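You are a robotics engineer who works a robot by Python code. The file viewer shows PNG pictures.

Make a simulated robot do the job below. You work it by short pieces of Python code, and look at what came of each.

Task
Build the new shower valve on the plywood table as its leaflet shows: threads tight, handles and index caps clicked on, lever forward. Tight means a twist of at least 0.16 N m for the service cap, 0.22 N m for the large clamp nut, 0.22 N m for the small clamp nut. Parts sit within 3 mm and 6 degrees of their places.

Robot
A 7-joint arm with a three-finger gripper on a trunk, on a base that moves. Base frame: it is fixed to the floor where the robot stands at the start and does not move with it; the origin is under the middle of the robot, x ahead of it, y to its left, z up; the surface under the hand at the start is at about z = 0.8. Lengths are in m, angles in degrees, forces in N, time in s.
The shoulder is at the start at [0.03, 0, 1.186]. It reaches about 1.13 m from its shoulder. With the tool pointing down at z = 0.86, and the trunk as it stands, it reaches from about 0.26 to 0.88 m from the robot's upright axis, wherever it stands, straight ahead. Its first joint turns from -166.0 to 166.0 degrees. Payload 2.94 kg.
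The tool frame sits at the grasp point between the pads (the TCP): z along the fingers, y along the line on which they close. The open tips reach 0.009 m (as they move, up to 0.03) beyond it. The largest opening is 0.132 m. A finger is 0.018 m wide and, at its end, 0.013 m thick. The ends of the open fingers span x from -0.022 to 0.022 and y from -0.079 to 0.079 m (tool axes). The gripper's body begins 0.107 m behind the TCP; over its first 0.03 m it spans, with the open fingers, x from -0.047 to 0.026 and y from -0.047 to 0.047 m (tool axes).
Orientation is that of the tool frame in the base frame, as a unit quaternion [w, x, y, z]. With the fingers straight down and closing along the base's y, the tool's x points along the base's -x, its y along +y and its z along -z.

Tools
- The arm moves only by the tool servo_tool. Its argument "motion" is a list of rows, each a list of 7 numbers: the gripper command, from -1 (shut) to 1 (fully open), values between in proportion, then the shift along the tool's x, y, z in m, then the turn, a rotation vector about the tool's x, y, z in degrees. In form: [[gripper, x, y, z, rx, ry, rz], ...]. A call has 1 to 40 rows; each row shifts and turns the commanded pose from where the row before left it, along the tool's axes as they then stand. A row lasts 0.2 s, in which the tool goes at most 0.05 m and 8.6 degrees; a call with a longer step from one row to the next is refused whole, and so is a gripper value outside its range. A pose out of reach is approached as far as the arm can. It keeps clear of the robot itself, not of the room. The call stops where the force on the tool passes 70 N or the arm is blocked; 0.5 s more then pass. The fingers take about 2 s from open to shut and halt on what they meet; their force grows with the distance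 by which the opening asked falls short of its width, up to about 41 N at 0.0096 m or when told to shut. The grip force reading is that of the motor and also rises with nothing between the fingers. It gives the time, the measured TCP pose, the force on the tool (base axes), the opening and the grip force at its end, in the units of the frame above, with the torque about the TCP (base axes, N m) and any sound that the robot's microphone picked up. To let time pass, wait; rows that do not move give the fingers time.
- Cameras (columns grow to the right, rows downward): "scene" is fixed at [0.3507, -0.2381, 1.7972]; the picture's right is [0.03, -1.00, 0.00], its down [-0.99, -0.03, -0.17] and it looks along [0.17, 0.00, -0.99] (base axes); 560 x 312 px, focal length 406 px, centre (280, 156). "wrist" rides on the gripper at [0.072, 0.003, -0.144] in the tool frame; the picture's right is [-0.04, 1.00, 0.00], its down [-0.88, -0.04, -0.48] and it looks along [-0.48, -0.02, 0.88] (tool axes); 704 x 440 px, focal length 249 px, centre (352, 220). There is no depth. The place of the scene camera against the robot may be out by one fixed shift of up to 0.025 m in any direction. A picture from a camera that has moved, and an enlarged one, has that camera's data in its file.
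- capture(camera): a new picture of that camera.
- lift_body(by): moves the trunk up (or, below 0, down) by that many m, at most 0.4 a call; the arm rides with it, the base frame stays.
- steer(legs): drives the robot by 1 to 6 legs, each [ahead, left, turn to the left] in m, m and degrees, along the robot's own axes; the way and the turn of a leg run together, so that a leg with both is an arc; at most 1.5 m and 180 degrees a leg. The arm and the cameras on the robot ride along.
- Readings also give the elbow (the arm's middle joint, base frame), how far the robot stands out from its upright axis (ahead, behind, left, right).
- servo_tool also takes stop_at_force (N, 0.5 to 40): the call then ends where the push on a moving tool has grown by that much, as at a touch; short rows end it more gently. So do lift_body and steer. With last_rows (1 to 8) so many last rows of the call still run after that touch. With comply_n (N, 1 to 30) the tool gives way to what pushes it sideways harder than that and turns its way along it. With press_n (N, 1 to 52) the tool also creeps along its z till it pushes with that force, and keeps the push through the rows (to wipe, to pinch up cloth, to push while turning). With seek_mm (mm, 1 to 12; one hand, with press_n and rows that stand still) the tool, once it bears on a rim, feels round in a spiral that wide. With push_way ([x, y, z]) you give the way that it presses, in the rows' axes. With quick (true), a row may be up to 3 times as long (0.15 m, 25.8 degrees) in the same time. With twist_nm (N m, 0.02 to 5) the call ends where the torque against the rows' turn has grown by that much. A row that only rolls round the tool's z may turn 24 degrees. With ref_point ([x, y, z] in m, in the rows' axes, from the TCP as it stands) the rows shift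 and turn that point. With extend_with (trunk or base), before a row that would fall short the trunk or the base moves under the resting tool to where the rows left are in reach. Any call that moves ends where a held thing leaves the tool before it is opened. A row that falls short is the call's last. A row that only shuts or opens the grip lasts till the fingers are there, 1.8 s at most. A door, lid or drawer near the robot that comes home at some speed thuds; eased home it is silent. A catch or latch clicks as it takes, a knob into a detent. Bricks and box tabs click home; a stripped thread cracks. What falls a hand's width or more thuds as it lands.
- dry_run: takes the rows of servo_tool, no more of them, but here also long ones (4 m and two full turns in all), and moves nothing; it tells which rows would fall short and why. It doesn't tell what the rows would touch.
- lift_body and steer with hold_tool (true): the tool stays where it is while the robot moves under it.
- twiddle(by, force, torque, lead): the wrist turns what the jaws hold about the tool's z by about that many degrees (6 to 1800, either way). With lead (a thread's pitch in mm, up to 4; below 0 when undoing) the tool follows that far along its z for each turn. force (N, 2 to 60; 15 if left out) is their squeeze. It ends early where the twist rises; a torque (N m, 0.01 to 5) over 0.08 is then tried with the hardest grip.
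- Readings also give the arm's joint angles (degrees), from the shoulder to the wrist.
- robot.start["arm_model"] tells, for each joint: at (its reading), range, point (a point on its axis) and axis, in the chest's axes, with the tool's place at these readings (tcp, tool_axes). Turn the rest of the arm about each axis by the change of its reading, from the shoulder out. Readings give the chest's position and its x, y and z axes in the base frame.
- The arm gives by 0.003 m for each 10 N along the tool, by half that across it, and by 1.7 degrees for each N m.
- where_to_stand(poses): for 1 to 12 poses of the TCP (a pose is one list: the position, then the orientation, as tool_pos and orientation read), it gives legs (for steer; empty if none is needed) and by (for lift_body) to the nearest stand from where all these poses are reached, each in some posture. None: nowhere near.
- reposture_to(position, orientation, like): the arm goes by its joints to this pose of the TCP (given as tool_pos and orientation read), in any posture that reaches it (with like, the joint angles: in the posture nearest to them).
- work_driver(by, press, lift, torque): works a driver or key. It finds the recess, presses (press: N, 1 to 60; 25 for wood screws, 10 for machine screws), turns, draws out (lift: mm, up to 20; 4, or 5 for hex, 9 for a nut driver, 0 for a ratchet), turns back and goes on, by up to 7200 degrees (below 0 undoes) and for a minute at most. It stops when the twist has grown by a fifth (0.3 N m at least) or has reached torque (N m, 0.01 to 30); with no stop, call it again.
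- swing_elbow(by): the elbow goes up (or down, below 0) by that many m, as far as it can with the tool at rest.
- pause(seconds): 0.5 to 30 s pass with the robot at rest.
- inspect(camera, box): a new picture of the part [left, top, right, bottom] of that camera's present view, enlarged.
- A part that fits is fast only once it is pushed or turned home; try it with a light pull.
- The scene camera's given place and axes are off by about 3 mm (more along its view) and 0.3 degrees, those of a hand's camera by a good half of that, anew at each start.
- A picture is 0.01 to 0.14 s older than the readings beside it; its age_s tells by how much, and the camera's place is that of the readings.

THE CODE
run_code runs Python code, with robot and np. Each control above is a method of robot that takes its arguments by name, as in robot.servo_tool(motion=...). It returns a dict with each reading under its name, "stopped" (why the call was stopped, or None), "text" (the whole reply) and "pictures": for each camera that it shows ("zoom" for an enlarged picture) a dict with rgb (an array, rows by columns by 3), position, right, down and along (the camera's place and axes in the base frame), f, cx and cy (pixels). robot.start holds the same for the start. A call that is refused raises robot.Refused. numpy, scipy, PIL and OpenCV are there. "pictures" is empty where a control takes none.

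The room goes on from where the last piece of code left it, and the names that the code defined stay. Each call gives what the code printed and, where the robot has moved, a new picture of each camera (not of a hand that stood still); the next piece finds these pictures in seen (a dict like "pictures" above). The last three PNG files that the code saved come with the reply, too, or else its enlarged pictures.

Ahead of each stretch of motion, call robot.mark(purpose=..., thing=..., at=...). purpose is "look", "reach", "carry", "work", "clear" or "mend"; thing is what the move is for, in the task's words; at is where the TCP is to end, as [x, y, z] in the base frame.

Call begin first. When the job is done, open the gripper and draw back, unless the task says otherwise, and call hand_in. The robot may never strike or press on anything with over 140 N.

Request:
begin()

```text
The code runs in /workdir/runs/start0.
t: 0.0
tool_pos: [0.4493, -0.2164, 1.0591]
orientation: [-0.001, 0.0, 1.0, 0.0]
wrist_force: [0.1, 0.6, -0.5]
ft_torque: [-0.02, 0.0, 0.0]
finger_gap: 0.1321
grasp_force: 0.0
joint angles: [27.5, 1.0, 26.4, 107.0, 0.1, 45.5, -27.6]
elbow: [0.1577, -0.0651, 1.5901]
trunk travel left (down, up): [-0.25, 0.29]
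robot x, y, heading: [-0.0008, 0.004, 0.0]
stands out: [0.514, 0.27, 0.273, 0.305]
chest position: [0.0029, -0.0019, 1.1864]
chest axes: [[1.0, 0.0, -0.0033], [0.0, 1.0, 0.0005], [0.0033, -0.0005, 1.0]]
at 0 s; pictures: scene, wrist
```

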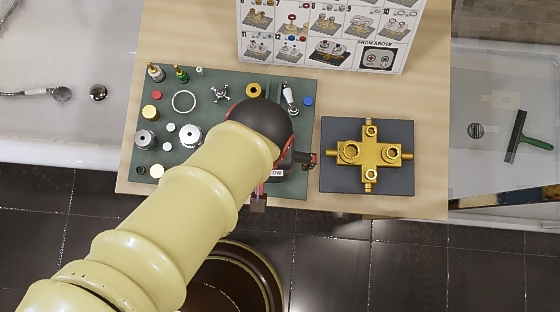

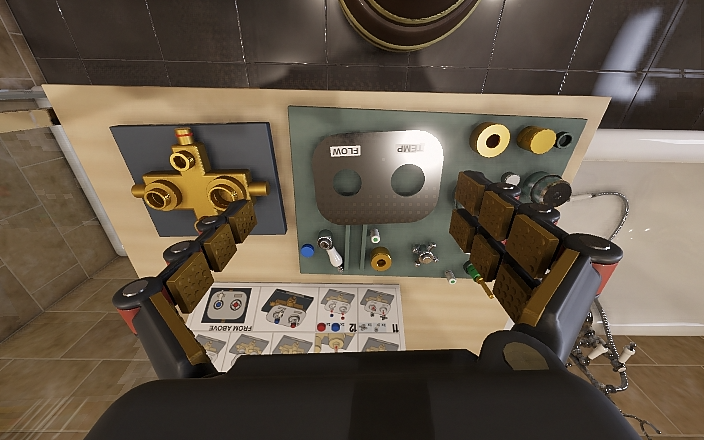

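```python
from PIL import Image
import json
print(robot.start.keys())
print(robot.start["arm_model"])
for k,v in robot.start["pictures"].items():
    print(k,{a:b for a,b in v.items() if a!='rgb'})
def save(p,name,scale=1):
    im=Image.fromarray(np.asarray(p['rgb'] if isinstance(p,dict) else p).astype(np.uint8))
    if scale!=1: im=im.resize((int(im.width*scale),int(im.height*scale)),Image.LANCZOS)
    im.save(name)
r=robot.inspect(camera="scene",box=[230,0,430,85])
print(r['text'])
p=r['pictures']['zoom']; print(p['rgb'].shape)
save(p,'a.png')
r=robot.inspect(camera="scene",box=[120,55,330,210]); save(r['pictures']['zoom'],'b.png')
r=robot.inspect(camera="scene",box=[310,105,430,205]); save(r['pictures']['zoom'],'c.png')
```

```text
dict_keys(['stopped', 'text', 't', 'tool_pos', 'orientation', 'wrist_force', 'ft_torque', 'finger_gap', 'grasp_force', 'joint angles', 'elbow', 'trunk travel left (down, up)', 'robot x, y, heading', 'stands out', 'chest position', 'chest axes', 'pictures', 'arm_model'])
{'at': [27.5, 0.96, 26.44, 106.98, 0.08, 45.51, -27.56], 'range': [[-164.0, 164.0], [-84.0, 118.0], [-26.0, 95.0], [2.0, 147.0], [-164.0, 164.0], [-115.0, 115.0], [-172.0, 172.0]], 'point': [[0.0267, 0.0005, -0.1768], [0.0261, 0.0006, 0.0012], [0.0286, -0.001, 0.2247], [0.1521, -0.0655, 0.4046], [0.2618, -0.1225, 0.3423], [0.4404, -0.2153, 0.1466], [0.4408, -0.2153, 0.0766]], 'axis': [[0.0033, -0.0005, -1.0], [0.4618, 0.887, 0.0011], [0.4618, 0.887, 0.0011], [0.4618, 0.887, 0.0011], [0.6363, -0.3304, -0.6971], [0.4626, 0.8866, 0.002], [0.0055, -0.0006, -1.0]], 'slides': [False, False, False, False, False, False, False], 'tcp': [0.4419, -0.2154, -0.1214], 'tool_axes': [[-1.0, -0.0001, -0.0055], [-0.0001, 1.0, -0.0006], [0.0055, -0.0006, -1.0]]}
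scene {'position': array([ 0.3507, -0.2381,  1.7972]), 'right': array([ 0.0253, -0.9997,  0.    ]), 'down': array([-0.9859, -0.025 , -0.1656]), 'along': array([ 0.1656,  0.0042, -0.9862]), 'f': 406.4, 'cx': 280.0, 'cy': 156.0, 'age_s': 0.027}
wrist {'position': array([ 0.3772, -0.2133,  1.2034]), 'right': array([4.310e-02, 9.991e-01, 2.000e-04]), 'down': array([ 0.8786, -0.038 ,  0.476 ]), 'along': array([ 0.4756, -0.0202, -0.8794]), 'f': 248.6, 'cx': 352.0, 'cy': 220.0, 'age_s': 0.023}
2.80 times; it has an f, cx and cy of its own
(312, 560, 3)
at 0 s; pictures: a.png, b.png, c.png
```

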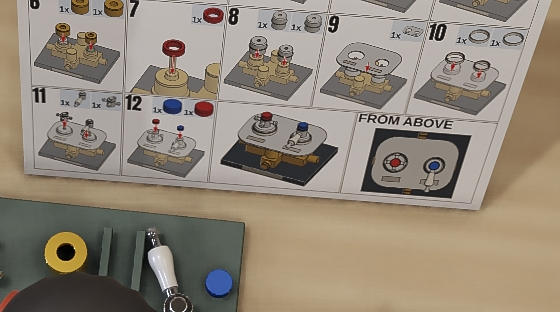

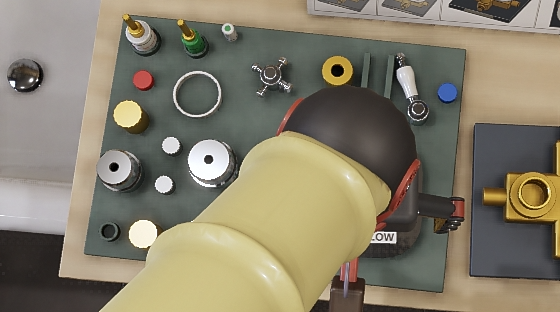

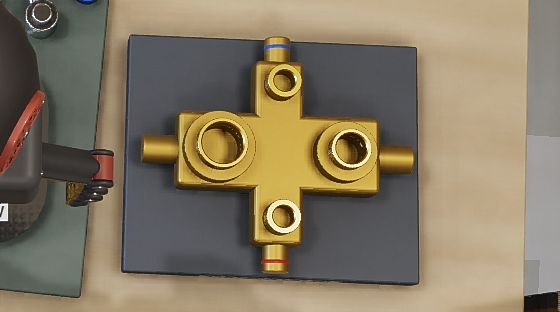

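```python
def zoom(cam,box,name=None,scale=1):
    r=robot.inspect(camera=cam,box=box)
    p=r['pictures']['zoom']
    if name: save(p,name,scale)
    return p
zoom("scene",[232,0,326,52],'a.png',2)
zoom("scene",[326,0,420,52],'b.png',2)
zoom("scene",[232,25,326,77],'c.png',2)
```

```text
at 0 s; pictures: a.png, b.png, c.png
```

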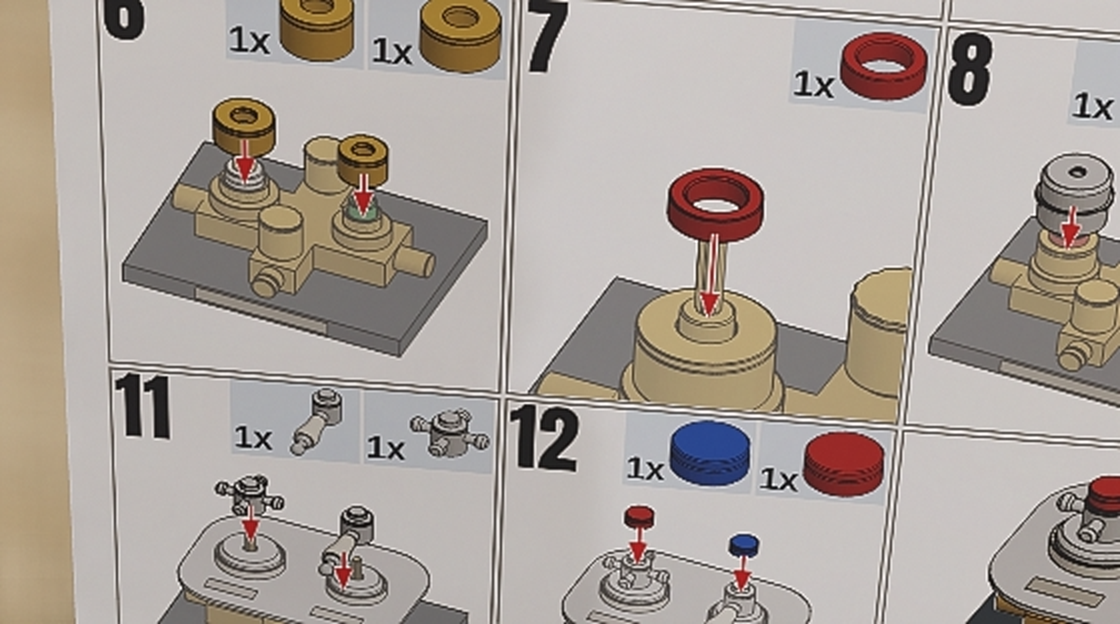

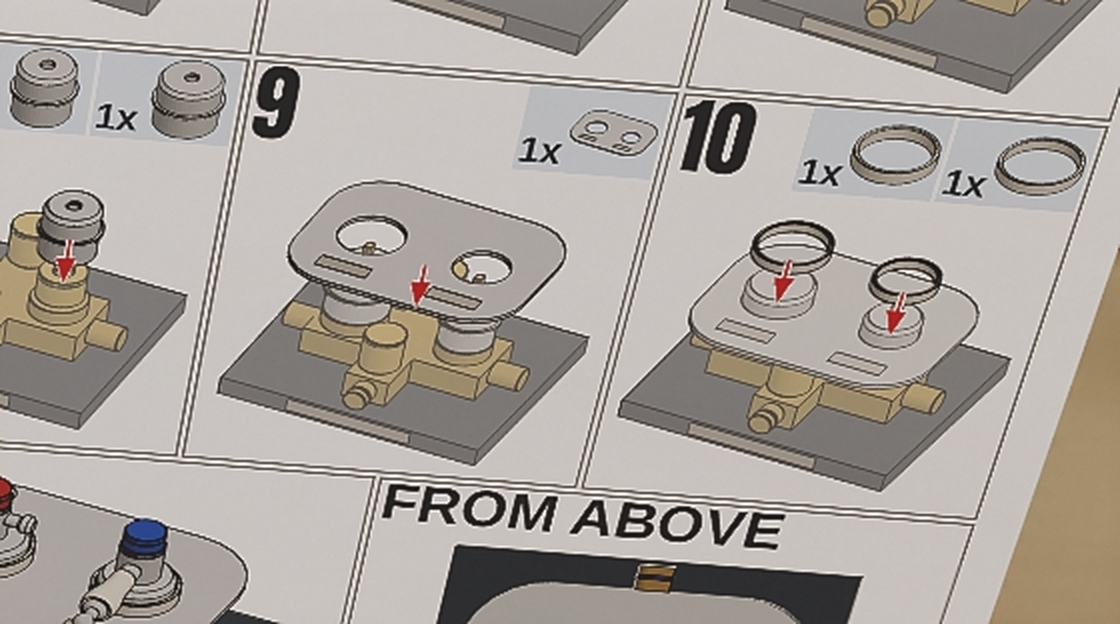

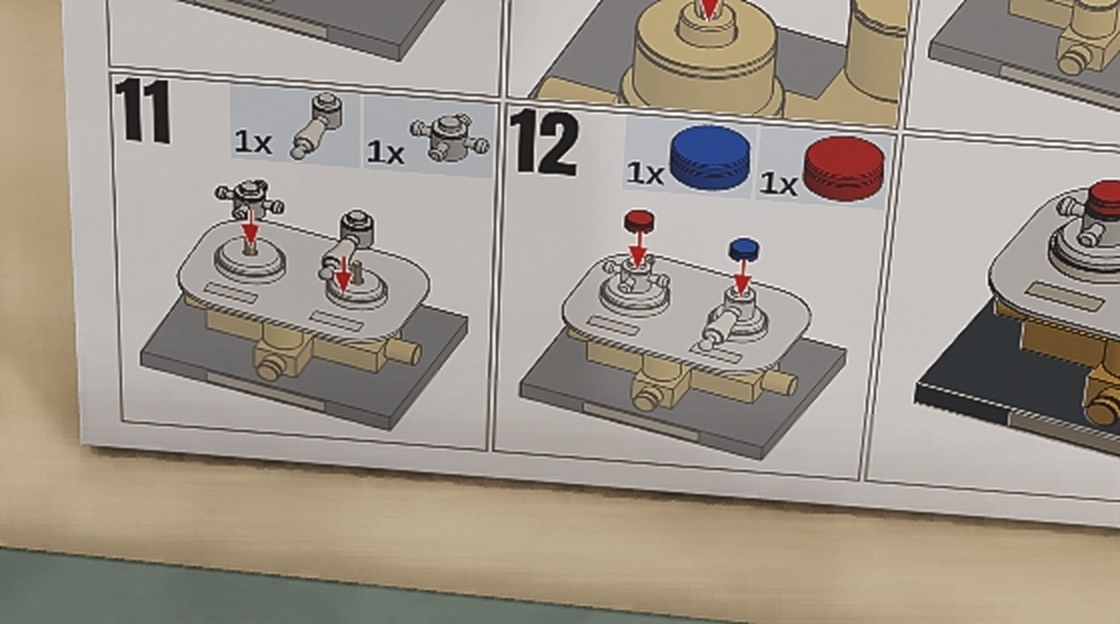

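```python
zoom("scene",[305,25,410,83],'a.png',2)
zoom("wrist",[185,265,415,380],'b.png',1.6)
zoom("wrist",[280,90,600,300],'c.png',1.8)
```

```text
at 0 s; pictures: a.png, b.png, c.png
```

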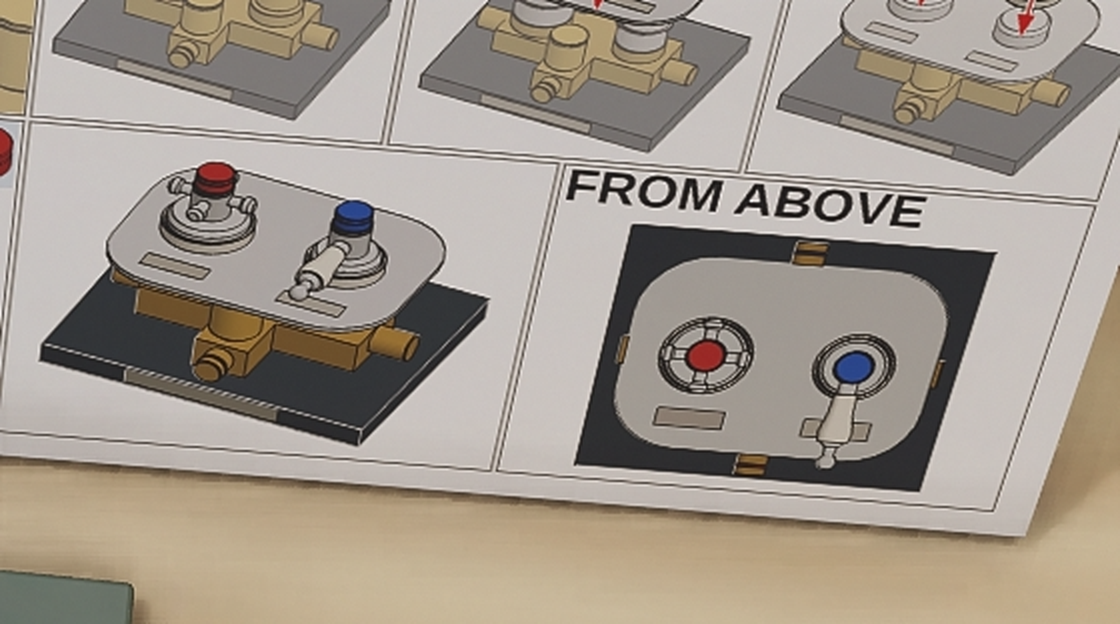

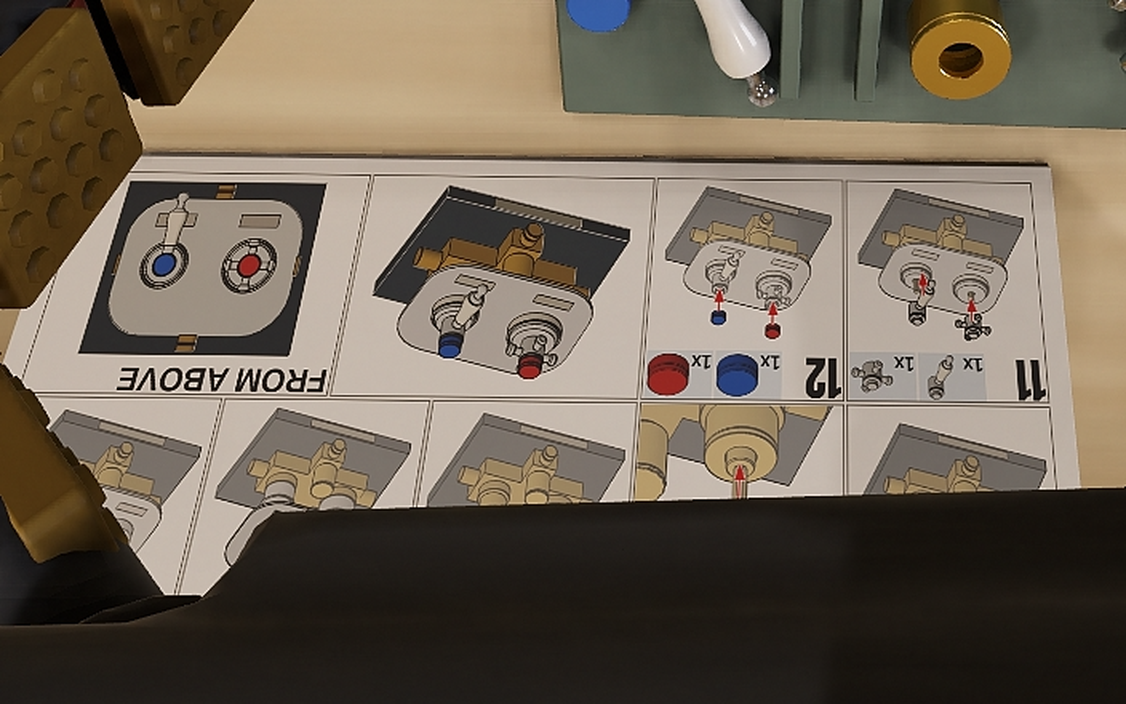

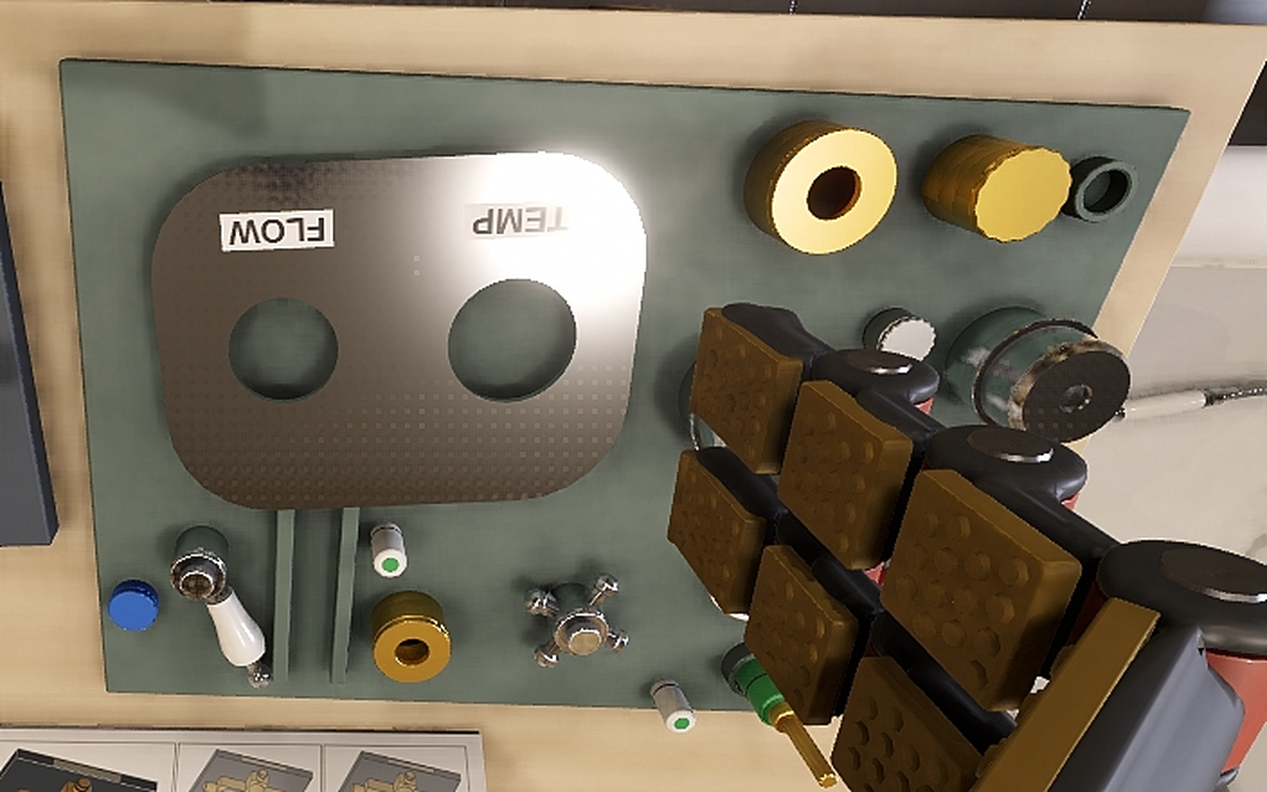

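```python
from scipy.spatial.transform import Rotation as Rot, Slerp
import cv2
np.set_printoptions(precision=4,suppress=True,linewidth=160)
def ray(p,u,v):
    d=np.array(p['along'])+(u-p['cx'])/p['f']*np.array(p['right'])+(v-p['cy'])/p['f']*np.array(p['down'])
    return np.array(p['position']),d/np.linalg.norm(d)
def onz(p,u,v,z):
    o,d=ray(p,u,v); return o+d*(z-o[2])/d[2]
def proj(p,X):
    d=np.array(X)-np.array(p['position']); w=d@np.array(p['along'])
    return np.stack([p['cx']+p['f']*(d@np.array(p['right']))/w,p['cy']+p['f']*(d@np.array(p['down']))/w],-1)
def tri(*obs):
    A=np.zeros((3,3));b=np.zeros(3)
    rs=[ray(*o) for o in obs]
    for o,d in rs:
        M=np.eye(3)-np.outer(d,d);A+=M;b+=M@o
    X=np.linalg.solve(A,b)
    return X,[float(np.linalg.norm(np.cross(X-o,d))) for o,d in rs]
S0=robot.start['pictures']['scene'];W0=robot.start['pictures']['wrist']
print('leaflet BL',tri((S0,238.5,62),(W0,400,284)))
print('leaflet BR',onz(S0,402,75,.8))
print('mat FR',tri((S0,317,79),(W0,299.5,273)))
print('mat NR',tri((S0,307,199),(W0,288,105.5)))
print('board NL',tri((S0,320,192),(W0,270,122)))
print('board NR',tri((S0,414,196),(W0,110,125)))
print('blue',tri((S0,308.7,101),(W0,307,250.5)))
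print('nut small',tri((S0,254,89.5),(W0,381,260.5)))
print('cross',tri((S0,220.5,91.5),(W0,427,256)))
for n,(u,v) in dict(big=(349,150),small=(393,152),far=(371,131),near=(370.5,174)).items(): print(n,onz(S0,u,v,.85))
for u,v in [(237,0),(426,0),(115,193),(447,220),(144,0),(452,0)]: print(onz(S0,u,v,.8))
```

```text
leaflet BL (array([ 0.7681, -0.1211,  0.7864]), [0.0024932250598209598, 0.0024932250598209004])
leaflet BR [ 0.7375 -0.5425  0.8   ]
mat FR (array([ 0.7164, -0.3299,  0.804 ]), [0.007157456809145426, 0.007157456809145282])
mat NR (array([ 0.4038, -0.2996,  0.8406]), [0.0068712123333624225, 0.006871212333362478])
board NL (array([ 0.424 , -0.3328,  0.8206]), [0.005536647082843205, 0.0055366470828431755])
board NR (array([ 0.4178, -0.5527,  0.8354]), [0.006651135195085392, 0.006651135195085497])
blue (array([ 0.657 , -0.3076,  0.808 ]), [0.005399729515798681, 0.005399729515798798])
nut small (array([ 0.6877, -0.1658,  0.8041]), [0.002556151853180944, 0.0025561518531809764])
cross (array([ 0.6794, -0.0783,  0.8058]), [0.0002503532114158823, 0.00025035321141601505])
big [ 0.5283 -0.3971  0.85  ]
small [ 0.5261 -0.5012  0.85  ]
far [ 0.5758 -0.4498  0.85  ]
near [ 0.4723 -0.4474  0.85  ]
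[ 0.9358 -0.1089  0.8   ]
[ 0.9485 -0.6114  0.8   ]
[0.416 0.168 0.8  ]
[ 0.3711 -0.6425  0.8   ]
[0.9296 0.1384 0.8   ]
[ 0.9503 -0.6805  0.8   ]
at 0 s; pictures: none, as the robot has not moved
```

```python
R0=Rot.from_matrix(np.diag([-1.,1,-1]))
def RY(yaw=0,tilt=0):
    return Rot.from_euler('z',yaw,degrees=True)*Rot.from_euler('y',-tilt,degrees=True)*R0
def q2R(q): return Rot.from_quat([q[1],q[2],q[3],q[0]])
def R2q(R):
    q=R.as_quat(); return [float(q[3]),float(q[0]),float(q[1]),float(q[2])]
class St: pass
st=St(); st.r=robot.start; st.g=1.0
def pose(r=None):
    r=r or st.r
    return np.array(r['tool_pos'],float),q2R(r['orientation'])
def yawof(R):
    y=R.as_matrix()[:,1]; return float(np.degrees(np.arctan2(-y[0],y[1])))
def G(w): return float(np.clip(2*w/0.132-1,-1,1))
def show(r,full=False):
    if full: print(r['text']); return
    p,R=pose(r); z=R.as_matrix()[:,2]
    extra={k:v for k,v in r.items() if k not in ('stopped','text','t','tool_pos','orientation','wrist_force','ft_torque','finger_gap','grasp_force','joint angles','elbow','trunk travel left (down, up)','robot x, y, heading','stands out','chest position','chest axes','pictures')}
    print(f"t={r['t']} p={p} yaw={yawof(R):.1f} z={z} F={r['wrist_force']} T={r['ft_torque']} gap={r['finger_gap']} gf={r['grasp_force']} j={r['joint angles']} stop={r['stopped']} {extra}")
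def rows_from(poses,p,R):
    rows=[]
    for (q,Q,g) in poses:
        d=R.inv().apply(q-p); w=(R.inv()*Q).as_rotvec(degrees=True)
        rows.append([float(g),*map(float,d),*map(float,w)]); p,R=q,Q
    return rows
def path(wps,v=0.04,w=8.0,blend=0.03,start=None,ease=True):
    """wps: list of (pos,R or None,g or None). rounded corners, eased ends"""
    p,R=start if start is not None else pose()
    P=[p];Q=[R];Gs=[st.g]
    for q,Rq,g in wps:
        P.append(np.array(q,float));Q.append(Rq if Rq is not None else Q[-1]);Gs.append(g if g is not None else Gs[-1])
    cost=[max(np.linalg.norm(P[i+1]-P[i])/v,np.degrees((Q[i].inv()*Q[i+1]).magnitude())/w,1e-3) for i in range(len(P)-1)]
    T=np.r_[0,np.cumsum(cost)]
    sl=Slerp(T,Rot.concatenate(Q)); P=np.array(P)
    def pos(t):
        for i in range(1,len(P)-1):
            l0=np.linalg.norm(P[i]-P[i-1]);l1=np.linalg.norm(P[i+1]-P[i])
            if l0<1e-6 or l1<1e-6: continue
            b=min(blend,0.45*l0,0.45*l1)
            ta=T[i]-cost[i-1]*b/l0;tb=T[i]+cost[i]*b/l1
            if b>0 and ta<t<tb:
                s=(t-ta)/(tb-ta);A=P[i]+(P[i-1]-P[i])*b/l0;B=P[i]+(P[i+1]-P[i])*b/l1
                return (1-s)**2*A+2*s*(1-s)*P[i]+s*s*B
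        return np.array([np.interp(t,T,P[:,k]) for k in range(3)])
    n=int(np.ceil(T[-1]))
    wts=np.ones(max(n,1))
    if ease and n>=2: wts=np.r_[0.5,np.ones(n-1),0.5]
    ts=np.clip(np.cumsum(wts)/wts.sum()*T[-1],0,T[-1])
    poses=[(pos(t),sl(t),np.interp(t,T,Gs)) for t in ts]
    return rows_from(poses,p,R)
def servo(rows,quiet=False,**kw):
    r=robot.servo_tool(motion=rows,**kw); st.r=r; st.g=rows[-1][0]
    if not quiet: show(r)
    return r
def go(wps,v=0.04,w=8.0,blend=0.03,**kw):
    rows=path(wps,v,w,blend)
    while len(rows)>40:
        servo(rows[:40],**kw); rows=rows[40:]
    return servo(rows,**kw)
tgt=[0.58,-0.36,1.08]
rows=path([(tgt,RY(0,20),1)])
print(robot.dry_run(motion=rows)['text'])
robot.mark(purpose="look",thing="leaflet, steps 1 to 5",at=tgt)
r=servo(rows); print(r['text']); print(r['pictures'].keys())
```

```text
every row is in reach
t=1.9 p=[ 0.5797 -0.359   1.0821] yaw=0.1 z=[ 0.3389  0.0003 -0.9408] F=[0.5, 0.0, 0.2] T=[-0.02, 0.0, -0.03] gap=0.1321 gf=0.0 j=[38.3, 13.5, 24.8, 88.8, 19.7, 38.7, -52.4] stop=None {"joints allow a turn about the tool's z of": [220.0, -120.0]}
t: 1.9
tool_pos: [0.5797, -0.359, 1.0821]
orientation: [0.172, -0.001, 0.985, 0.0]
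wrist_force: [0.5, 0.0, 0.2]
ft_torque: [-0.02, 0.0, -0.03]
finger_gap: 0.1321
grasp_force: 0.0
joint angles: [38.3, 13.5, 24.8, 88.8, 19.7, 38.7, -52.4]
elbow: [0.209, -0.1371, 1.5522]
joints allow a turn about the tool's z of: [220.0, -120.0]
trunk travel left (down, up): [-0.25, 0.29]
robot x, y, heading: [-0.0008, 0.004, 0.0]
stands out: [0.603, 0.27, 0.272, 0.448]
chest position: [0.0053, -0.0014, 1.1849]
chest axes: [[1.0, 0.0, -0.0038], [0.0, 1.0, 0.0014], [0.0038, -0.0014, 1.0]]
dict_keys([])
at 2 s; pictures: scene, wrist
```

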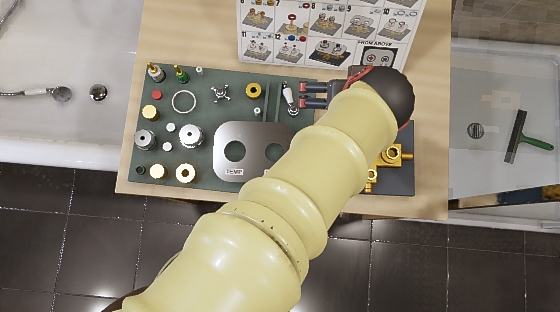

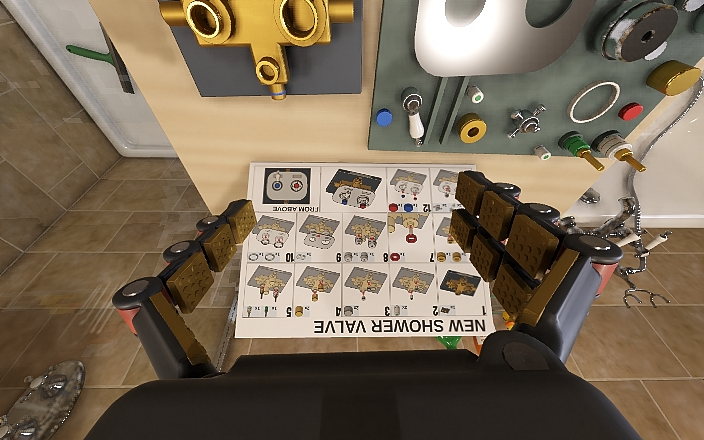

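```python
S1=seen['scene'];W1=seen['wrist']
def zr(box,name,scale=1.6):
    p=zoom('wrist',box); save(np.rot90(p['rgb'],2),name,scale); return p
zr([385,255,500,327],'a.png')
zr([290,255,405,327],'b.png')
zr([230,255,345,327],'c.png')
```

```text
at 2 s; pictures: a.png, b.png, c.png
```

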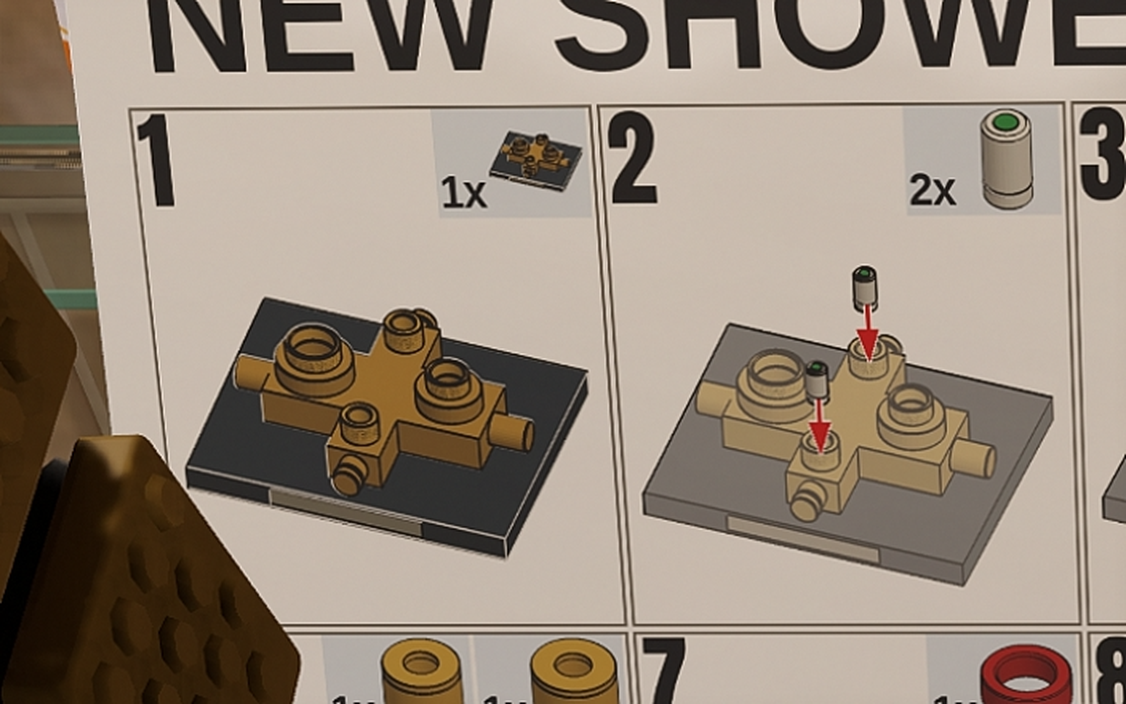

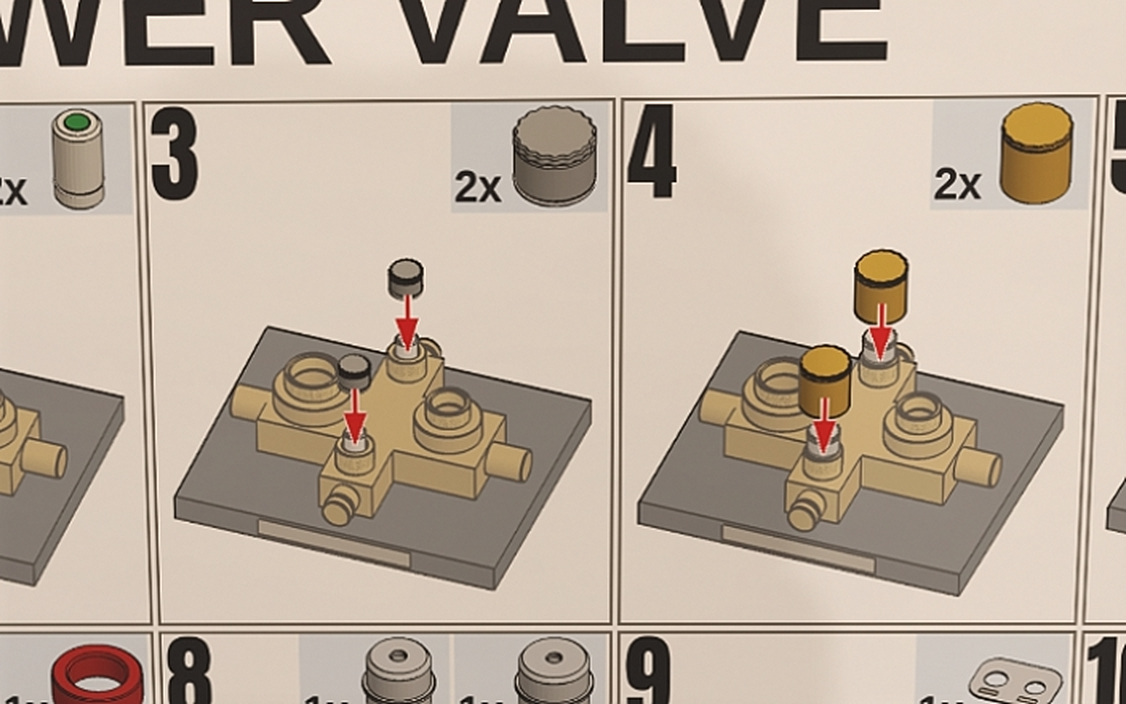

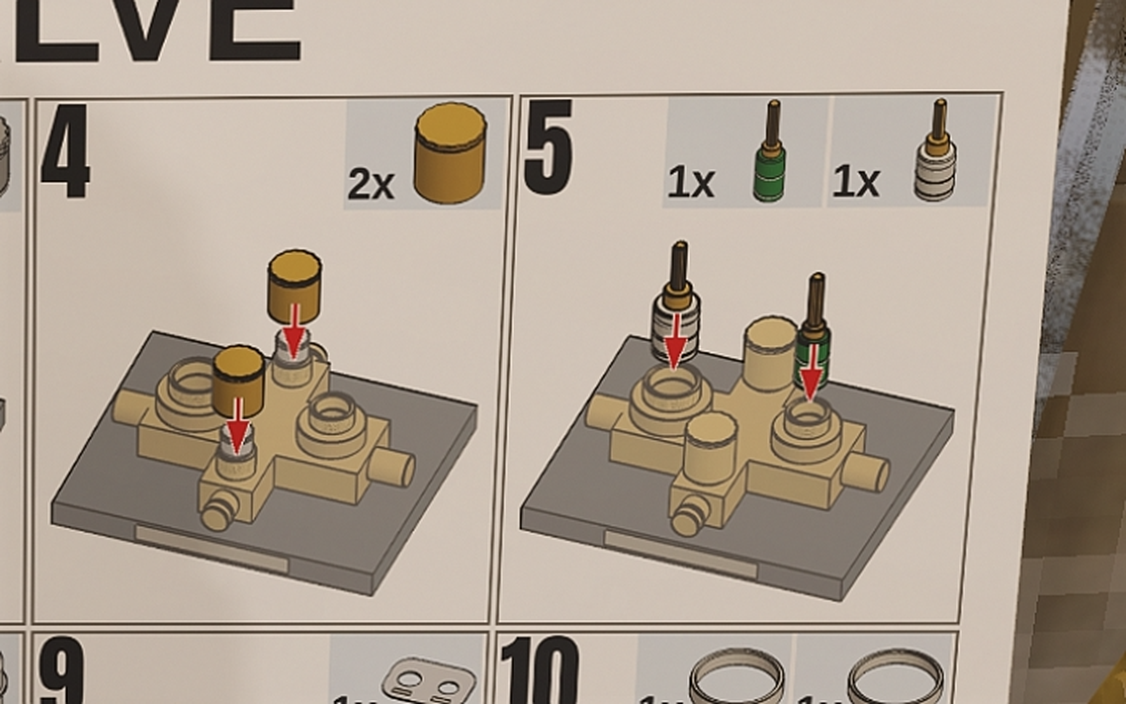

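```python
Za=zoom("scene",[125,58,232,118],'a.png',2)
Zb=zoom("scene",[122,122,236,186],'b.png',2)
Zc=zoom("scene",[210,68,324,132],'c.png',2)
```

```text
at 2 s; pictures: a.png, b.png, c.png
```

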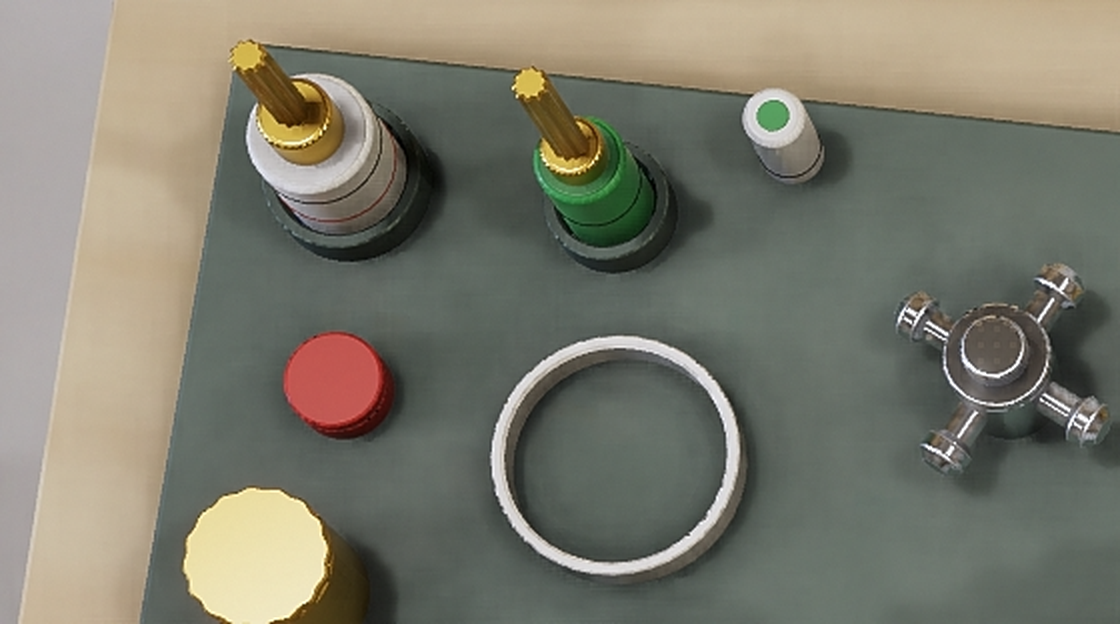

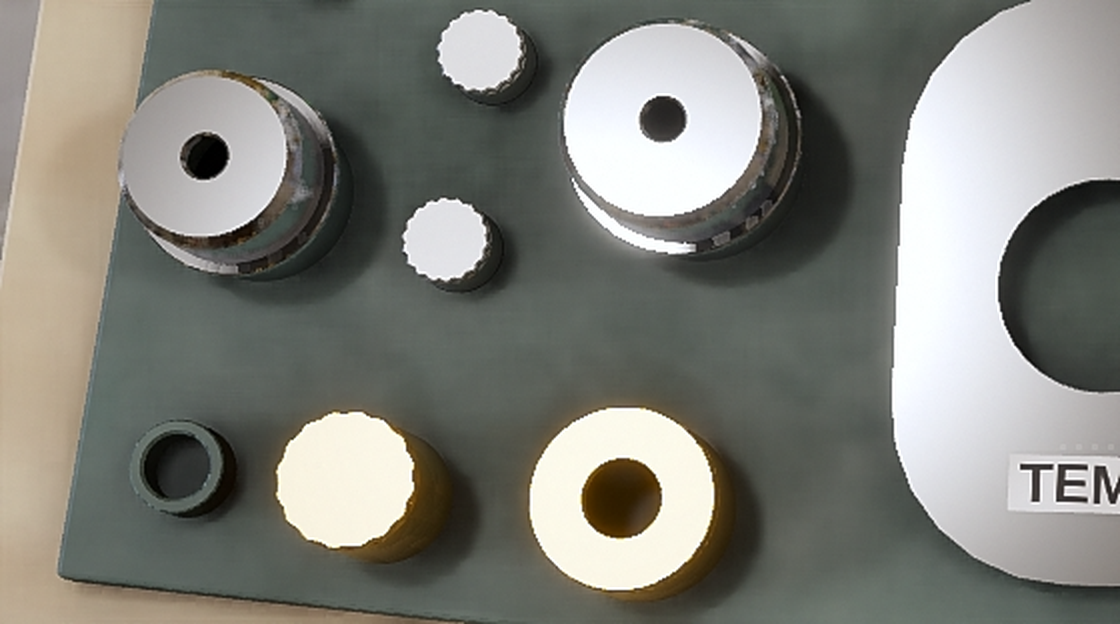

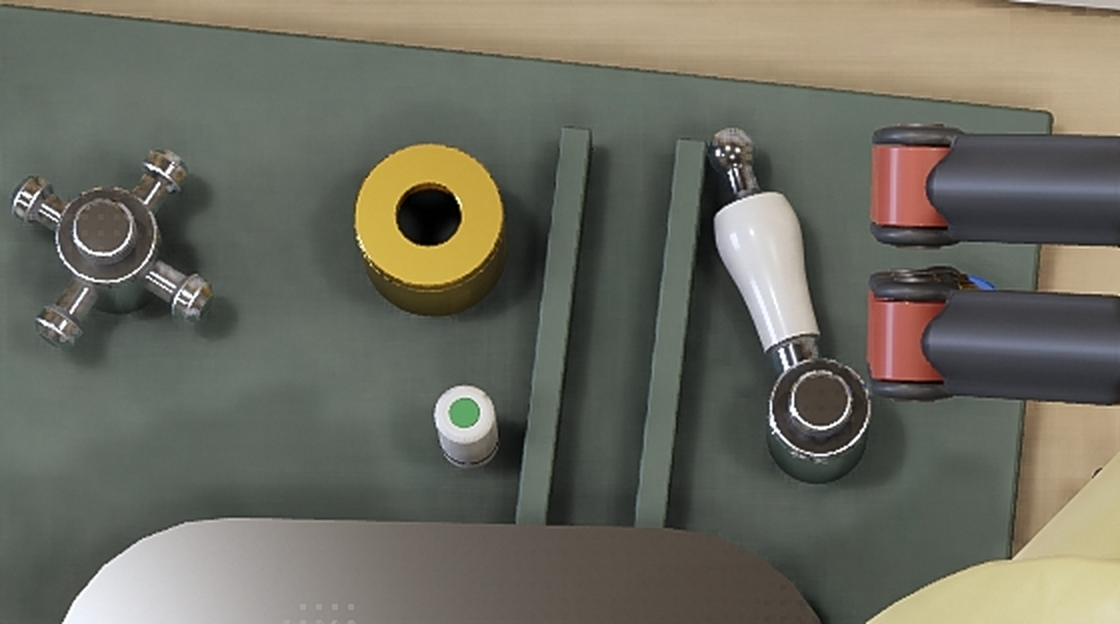

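```python
Zd=zoom("scene",[200,112,330,192],'a.png',2)
p=zoom("wrist",[365,0,600,165]);save(np.rot90(p['rgb'],2),'b.png',1.7)
p=zoom("wrist",[520,0,704,185]);save(np.rot90(p['rgb'],2),'c.png',1.7)
```

```text
at 2 s; pictures: a.png, b.png, c.png
```

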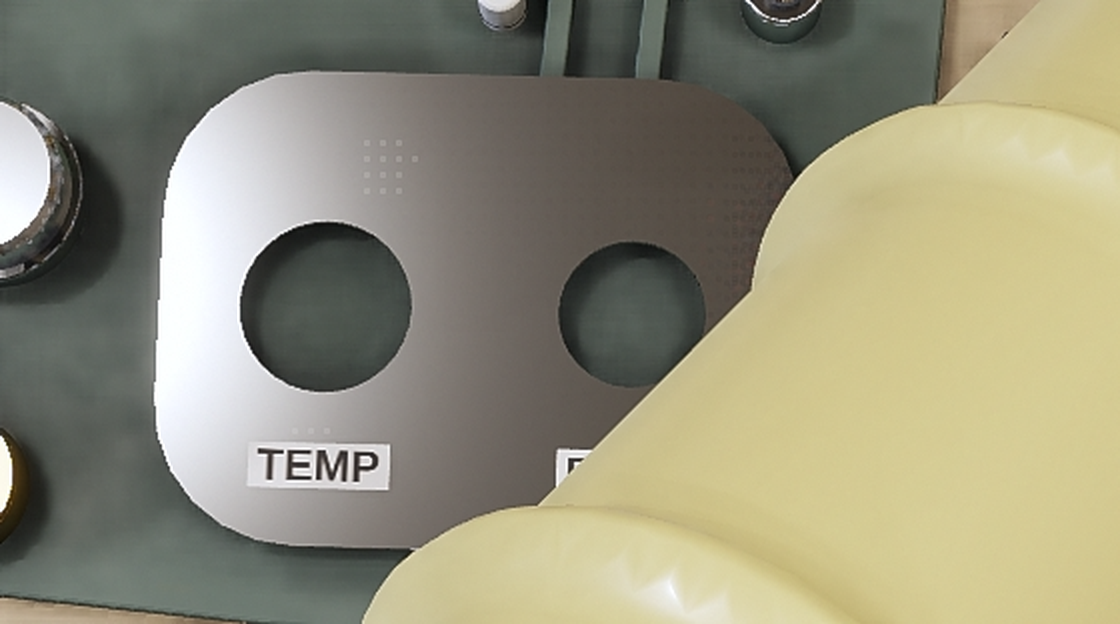

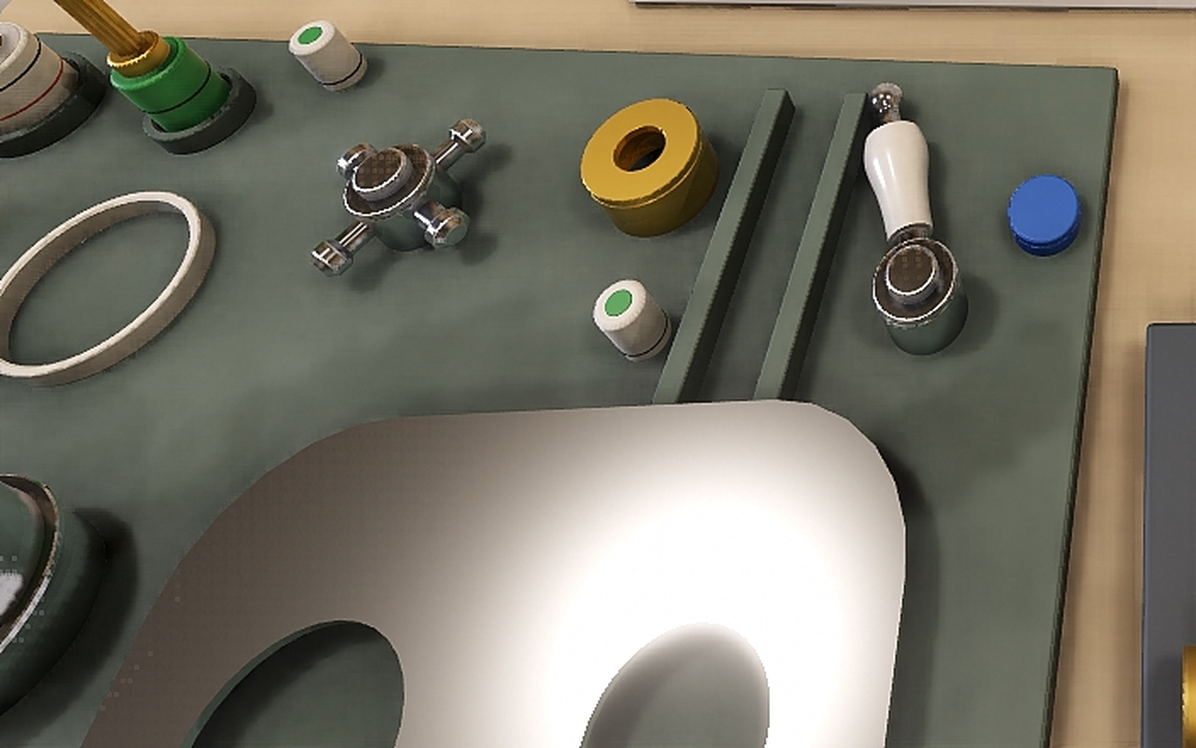

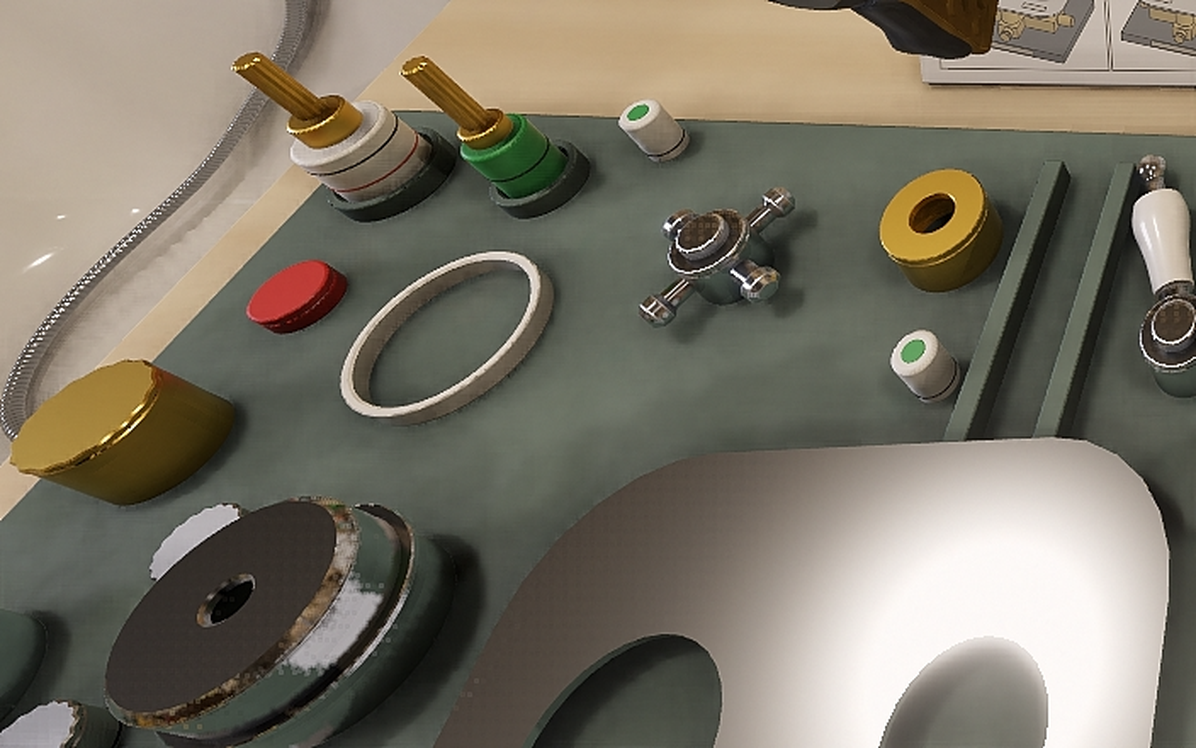

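```python
from scipy.optimize import least_squares
print({a:b for a,b in p.items() if a!='rgb'})
def subcam(P,box,scale,rot=False,W=704,H=440):
    l,t,r_,b=box; w=r_-l;h=b-t
    k=min(W/w,H/h); w2=W/k;h2=H/k
    l2=np.clip((l+r_)/2-w2/2,0,W-w2); t2=np.clip((t+b)/2-h2/2,0,H-h2)
    c=dict(P); c['f']=P['f']*k*scale; c['cx']=(P['cx']-l2)*k*scale; c['cy']=(P['cy']-t2)*k*scale
    if rot:
        c['cx']=W*scale-c['cx'];c['cy']=H*scale-c['cy'];c['right']=-np.array(P['right']);c['down']=-np.array(P['down'])
    c.pop('rgb',None); return c
print(subcam(W1,[520,0,704,185],1))
def sc(P,s):
    c=dict(P); c['f']=P['f']*s;c['cx']=P['cx']*s;c['cy']=P['cy']*s; return c
r1=st.r
W0c=subcam(W0,[280,90,600,300],1.8); W1b=subcam(W1,[365,0,600,165],1.7,True); W1c=subcam(W1,[520,0,704,185],1.7,True)
Sb0=subcam(S0,[120,55,330,210],1,W=560,H=312); Sc0=subcam(S0,[310,105,430,205],1,W=560,H=312)
OBS=[]
def add(cam,kind,d): 
    for n,uv in d.items(): OBS.append((n,cam,kind,np.array(uv,float)))
add(W0c,'w0',dict(cvA=(390,565),cvB=(681,722),blue=(133,608),nutS=(411,650),cross=(584,638),lever=(198,577),gtip=(828,779),nutL=(833,192),capN=(1021,192),filN=(908,339),slvS=(1076,397),holder=(1103,188),matNR=(61,59),matNL=(1190,110),matFR=(106,691),holeS=(283,349),holeL=(512,340),railR=(280,680),railL=(338,682)))
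add(W1b,'w1',dict(cvA=(618,302),cvB=(310,35),blue=(1043,207),nutS=(640,149),cross=(378,170),lever=(911,268),matFR=(1116,68),railL=(776,90),railR=(856,94)))
add(W1c,'w1',dict(gtip=(414,66),wtip=(247,62),red=(289,290),slvL=(226,600),capF=(83,418)))
add(sc(Za,2),'s',dict(wtip=(247,56),gtip=(530,84),cvB=(772,115),red=(333,380),cross=(993,347),capF=(257,558)))
add(sc(Zb,2),'s',dict(slvS=(205,156),slvL=(663,118),filN=(445,239),holder=(177,466),capN=(345,479),nutL=(622,498),matNL=(58,576)))
add(sc(Zc,2),'s',dict(nutS=(429,214),cvA=(464,412),lever=(820,399),railL=(576,128),railR=(690,140),matFR=(1052,113)))
add(sc(Zd,2),'s',dict(holeL=(326,307),holeS=(632,314)))
add(Sb0,'s',dict(blue=(448,93),matNR=(443,291)))
TP={'w0':pose(robot.start),'w1':pose(r1)}
def adj(cam,dp,dr):
    c=dict(cam); c['position']=np.array(cam['position'])+dp; Rr=Rot.from_rotvec(dr)
    for k in('right','down','along'): c[k]=Rr.apply(np.array(cam[k]))
    return c
def BA():
    names=sorted({o[0] for o in OBS}); names=[n for n in names if sum(o[0]==n for o in OBS)>1]
    X0=np.array([tri(*[(o[1],*o[3]) for o in OBS if o[0]==n])[0] for n in names])
    kinds=list(TP)
    def cams(x,cam,kind):
        if kind=='s': return adj(cam,x[0:3],x[3:6])
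        R=TP[kind][1]; i=12+6*kinds.index(kind)
        return adj(cam,R.apply(x[6:9])+x[i:i+3],R.apply(x[9:12])+x[i+3:i+6])
    n0=12+6*len(kinds)
    def res(x):
        X=x[n0:].reshape(-1,3); out=[]
        for n,cam,kind,uv in OBS:
            if n in names: out+=list((proj(cams(x,cam,kind),X[names.index(n)])-uv)/1.5)
        out+=list(x[0:3]/0.015)+list(x[3:6]/0.005)+list(x[6:9]/0.0017)+list(x[9:12]/0.003)
        for j in range(len(kinds)): out+=list(x[12+6*j:15+6*j]/0.0003)+list(x[15+6*j:18+6*j]/0.001)
        return np.array(out)
    s=least_squares(res,np.r_[np.zeros(n0),X0.ravel()],x_scale=0.001,loss='soft_l1')
    cov=np.linalg.inv(s.jac.T@s.jac); sd=np.sqrt(np.diag(cov))
    print('cost',s.cost,'n',len(s.fun)); print('scene',s.x[:6],sd[:6]); print('wrist',s.x[6:12],sd[6:12]); print(s.x[12:n0].reshape(-1,6))
    X=s.x[n0:].reshape(-1,3)
    for i,n in enumerate(names): print(n,X[i],sd[n0+3*i:n0+3*i+3],np.array([np.linalg.norm(proj(cams(s.x,o[1],o[2]),X[i])-o[3]) for o in OBS if o[0]==n]).round(1))
    return s.x[:12],dict(zip(names,X))
CAL,PT=BA()
```

```text
{'position': array([ 0.4629, -0.3569,  1.1924]), 'right': array([0.0381, 0.9992, 0.0138]), 'down': array([ 0.6669, -0.0358,  0.7443]), 'along': array([ 0.7442, -0.0192, -0.6677]), 'f': 591.3, 'cx': -133.2, 'cy': 523.2, 'age_s': 0.04}
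{'position': array([ 0.4629, -0.3569,  1.1924]), 'right': array([0.0381, 0.9992, 0.0138]), 'down': array([ 0.6669, -0.0358,  0.7443]), 'along': array([ 0.7442, -0.0192, -0.6677]), 'f': 591.2648648648649, 'cx': np.float64(-133.1891891891892), 'cy': np.float64(523.2432432432432), 'age_s': 0.04}
cost 9.928697103734521 n 136
scene [-0.0106 -0.0065  0.0067 -0.0002  0.0005 -0.0025] [0.0043 0.0045 0.0037 0.0041 0.0042 0.0027]
wrist [-0.0006  0.0001  0.0002 -0.0002  0.0004 -0.0002] [0.0017 0.0017 0.0015 0.0028 0.0029 0.0023]
[[ 0.     -0.     -0.     -0.0001  0.0002  0.0002]
 [ 0.      0.      0.      0.0002 -0.0002 -0.0001]]
blue [ 0.647  -0.3085  0.8215] [0.0028 0.0021 0.0038] [0.5 0.6 1.3]
capF [0.6025 0.0796 0.8449] [0.0024 0.003  0.0038] [1.8 1.4]
capN [0.4574 0.0506 0.8446] [0.0022 0.0029 0.0042] [0.6 0.4]
cross [ 0.6588 -0.0901  0.8433] [0.0024 0.0024 0.0034] [1.4 0.8 0.1]
cvA [ 0.6139 -0.1826  0.84  ] [0.0023 0.0022 0.0033] [1.5 0.6 0.6]
cvB [ 0.7174 -0.0336  0.8381] [0.0027 0.0026 0.0037] [0.6 0.4 0.6]
filN [0.5207 0.0355 0.8267] [0.0023 0.0029 0.0047] [1.9 0.9]
gtip [0.7015 0.0094 0.8945] [0.0026 0.0027 0.0033] [0.7 0.3 0.3]
holder [0.4627 0.1003 0.8205] [0.0023 0.0032 0.0045] [0.8 0.5]
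holeL [ 0.512  -0.1313  0.83  ] [0.0024 0.0023 0.0053] [0.1 0.1]
holeS [ 0.5122 -0.2268  0.8291] [0.0025 0.0021 0.0055] [0.1 0.1]
lever [ 0.6188 -0.2717  0.8417] [0.0025 0.0021 0.0036] [4.4 2.3 0.9]
matFR [ 0.706  -0.3321  0.8125] [0.0029 0.0022 0.0038] [0.6 0.6 0.1]
matNL [0.4357 0.1314 0.8106] [0.0023 0.0033 0.0046] [1.1 0.7]
matNR [ 0.3995 -0.3069  0.8062] [0.0023 0.0033 0.0117] [0.2 0.9]
nutL [ 0.4553 -0.0158  0.8385] [0.0022 0.0027 0.0046] [0.7 0.5]
nutS [ 0.6662 -0.1718  0.8374] [0.0025 0.0022 0.0034] [0.5 0.6 0.4]
railL [ 0.6944 -0.2081  0.8254] [0.0026 0.0022 0.0035] [0.6 0.5 0. ]
railR [ 0.692  -0.2376  0.8248] [0.0027 0.0022 0.0036] [1.1 1.1 0.3]
red [0.6544 0.0726 0.8211] [0.0026 0.003  0.0041] [1.3 0.9]
slvL [ 0.5458 -0.0252  0.8603] [0.0021 0.0025 0.0034] [0.1 0.1]
slvS [0.5338 0.0853 0.8611] [0.0023 0.003  0.0039] [0.4 0.2]
wtip [0.7069 0.0742 0.8939] [0.0026 0.003  0.0035] [0. 0.]
at 2 s; pictures: none, as the robot has not moved
```

```python
def cs(c): return adj(c,CAL[0:3],CAL[3:6])
def cw(c,R): return adj(c,R.apply(CAL[6:9]),R.apply(CAL[9:12]))
def line3(views):
    ns=[];ds=[]
    for c,a,b in views:
        o,d1=ray(c,*a);_,d2=ray(c,*b);n=np.cross(d1,d2);n/=np.linalg.norm(n);ns.append(n);ds.append(n@o)
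    out=[]
    for y in(-0.14,-0.18,-0.22):
        A=np.array(ns);b=np.array(ds)-A[:,1]*y
        s=np.linalg.lstsq(A[:,[0,2]],b,rcond=None)[0]; out.append([s[0],y,s[1],*(A[:,[0,2]]@s-b)])
    return np.array(out)
cW0c=cw(W0c,TP['w0'][1]);cW1b=cw(W1b,TP['w1'][1]);cZd=cs(sc(Zd,2))
print(line3([(cW1b,(390,417),(780,400)),(cW0c,(262,509),(500,498)),(cZd,(310,71),(660,81))]))
print(line3([(cW0c,(290,158),(555,151)),(cZd,(300,546),(410,549))]))
zoom("scene",[0,0,280,156],'a.png',2)
zoom("scene",[280,0,560,156],'b.png',2)
p=zoom("wrist",[400,280,560,380]);save(np.rot90(p['rgb'],2),'c.png',1.3)
```

```text
[[ 0.5878 -0.14    0.8293  0.0001  0.     -0.0001]
 [ 0.587  -0.18    0.8314  0.0001  0.     -0.0001]
 [ 0.5862 -0.22    0.8336  0.0001  0.     -0.    ]]
[[ 0.4366 -0.14    0.8347  0.     -0.    ]
 [ 0.4374 -0.18    0.8254  0.     -0.    ]
 [ 0.4381 -0.22    0.816   0.     -0.    ]]
at 2 s; pictures: a.png, b.png, c.png
```

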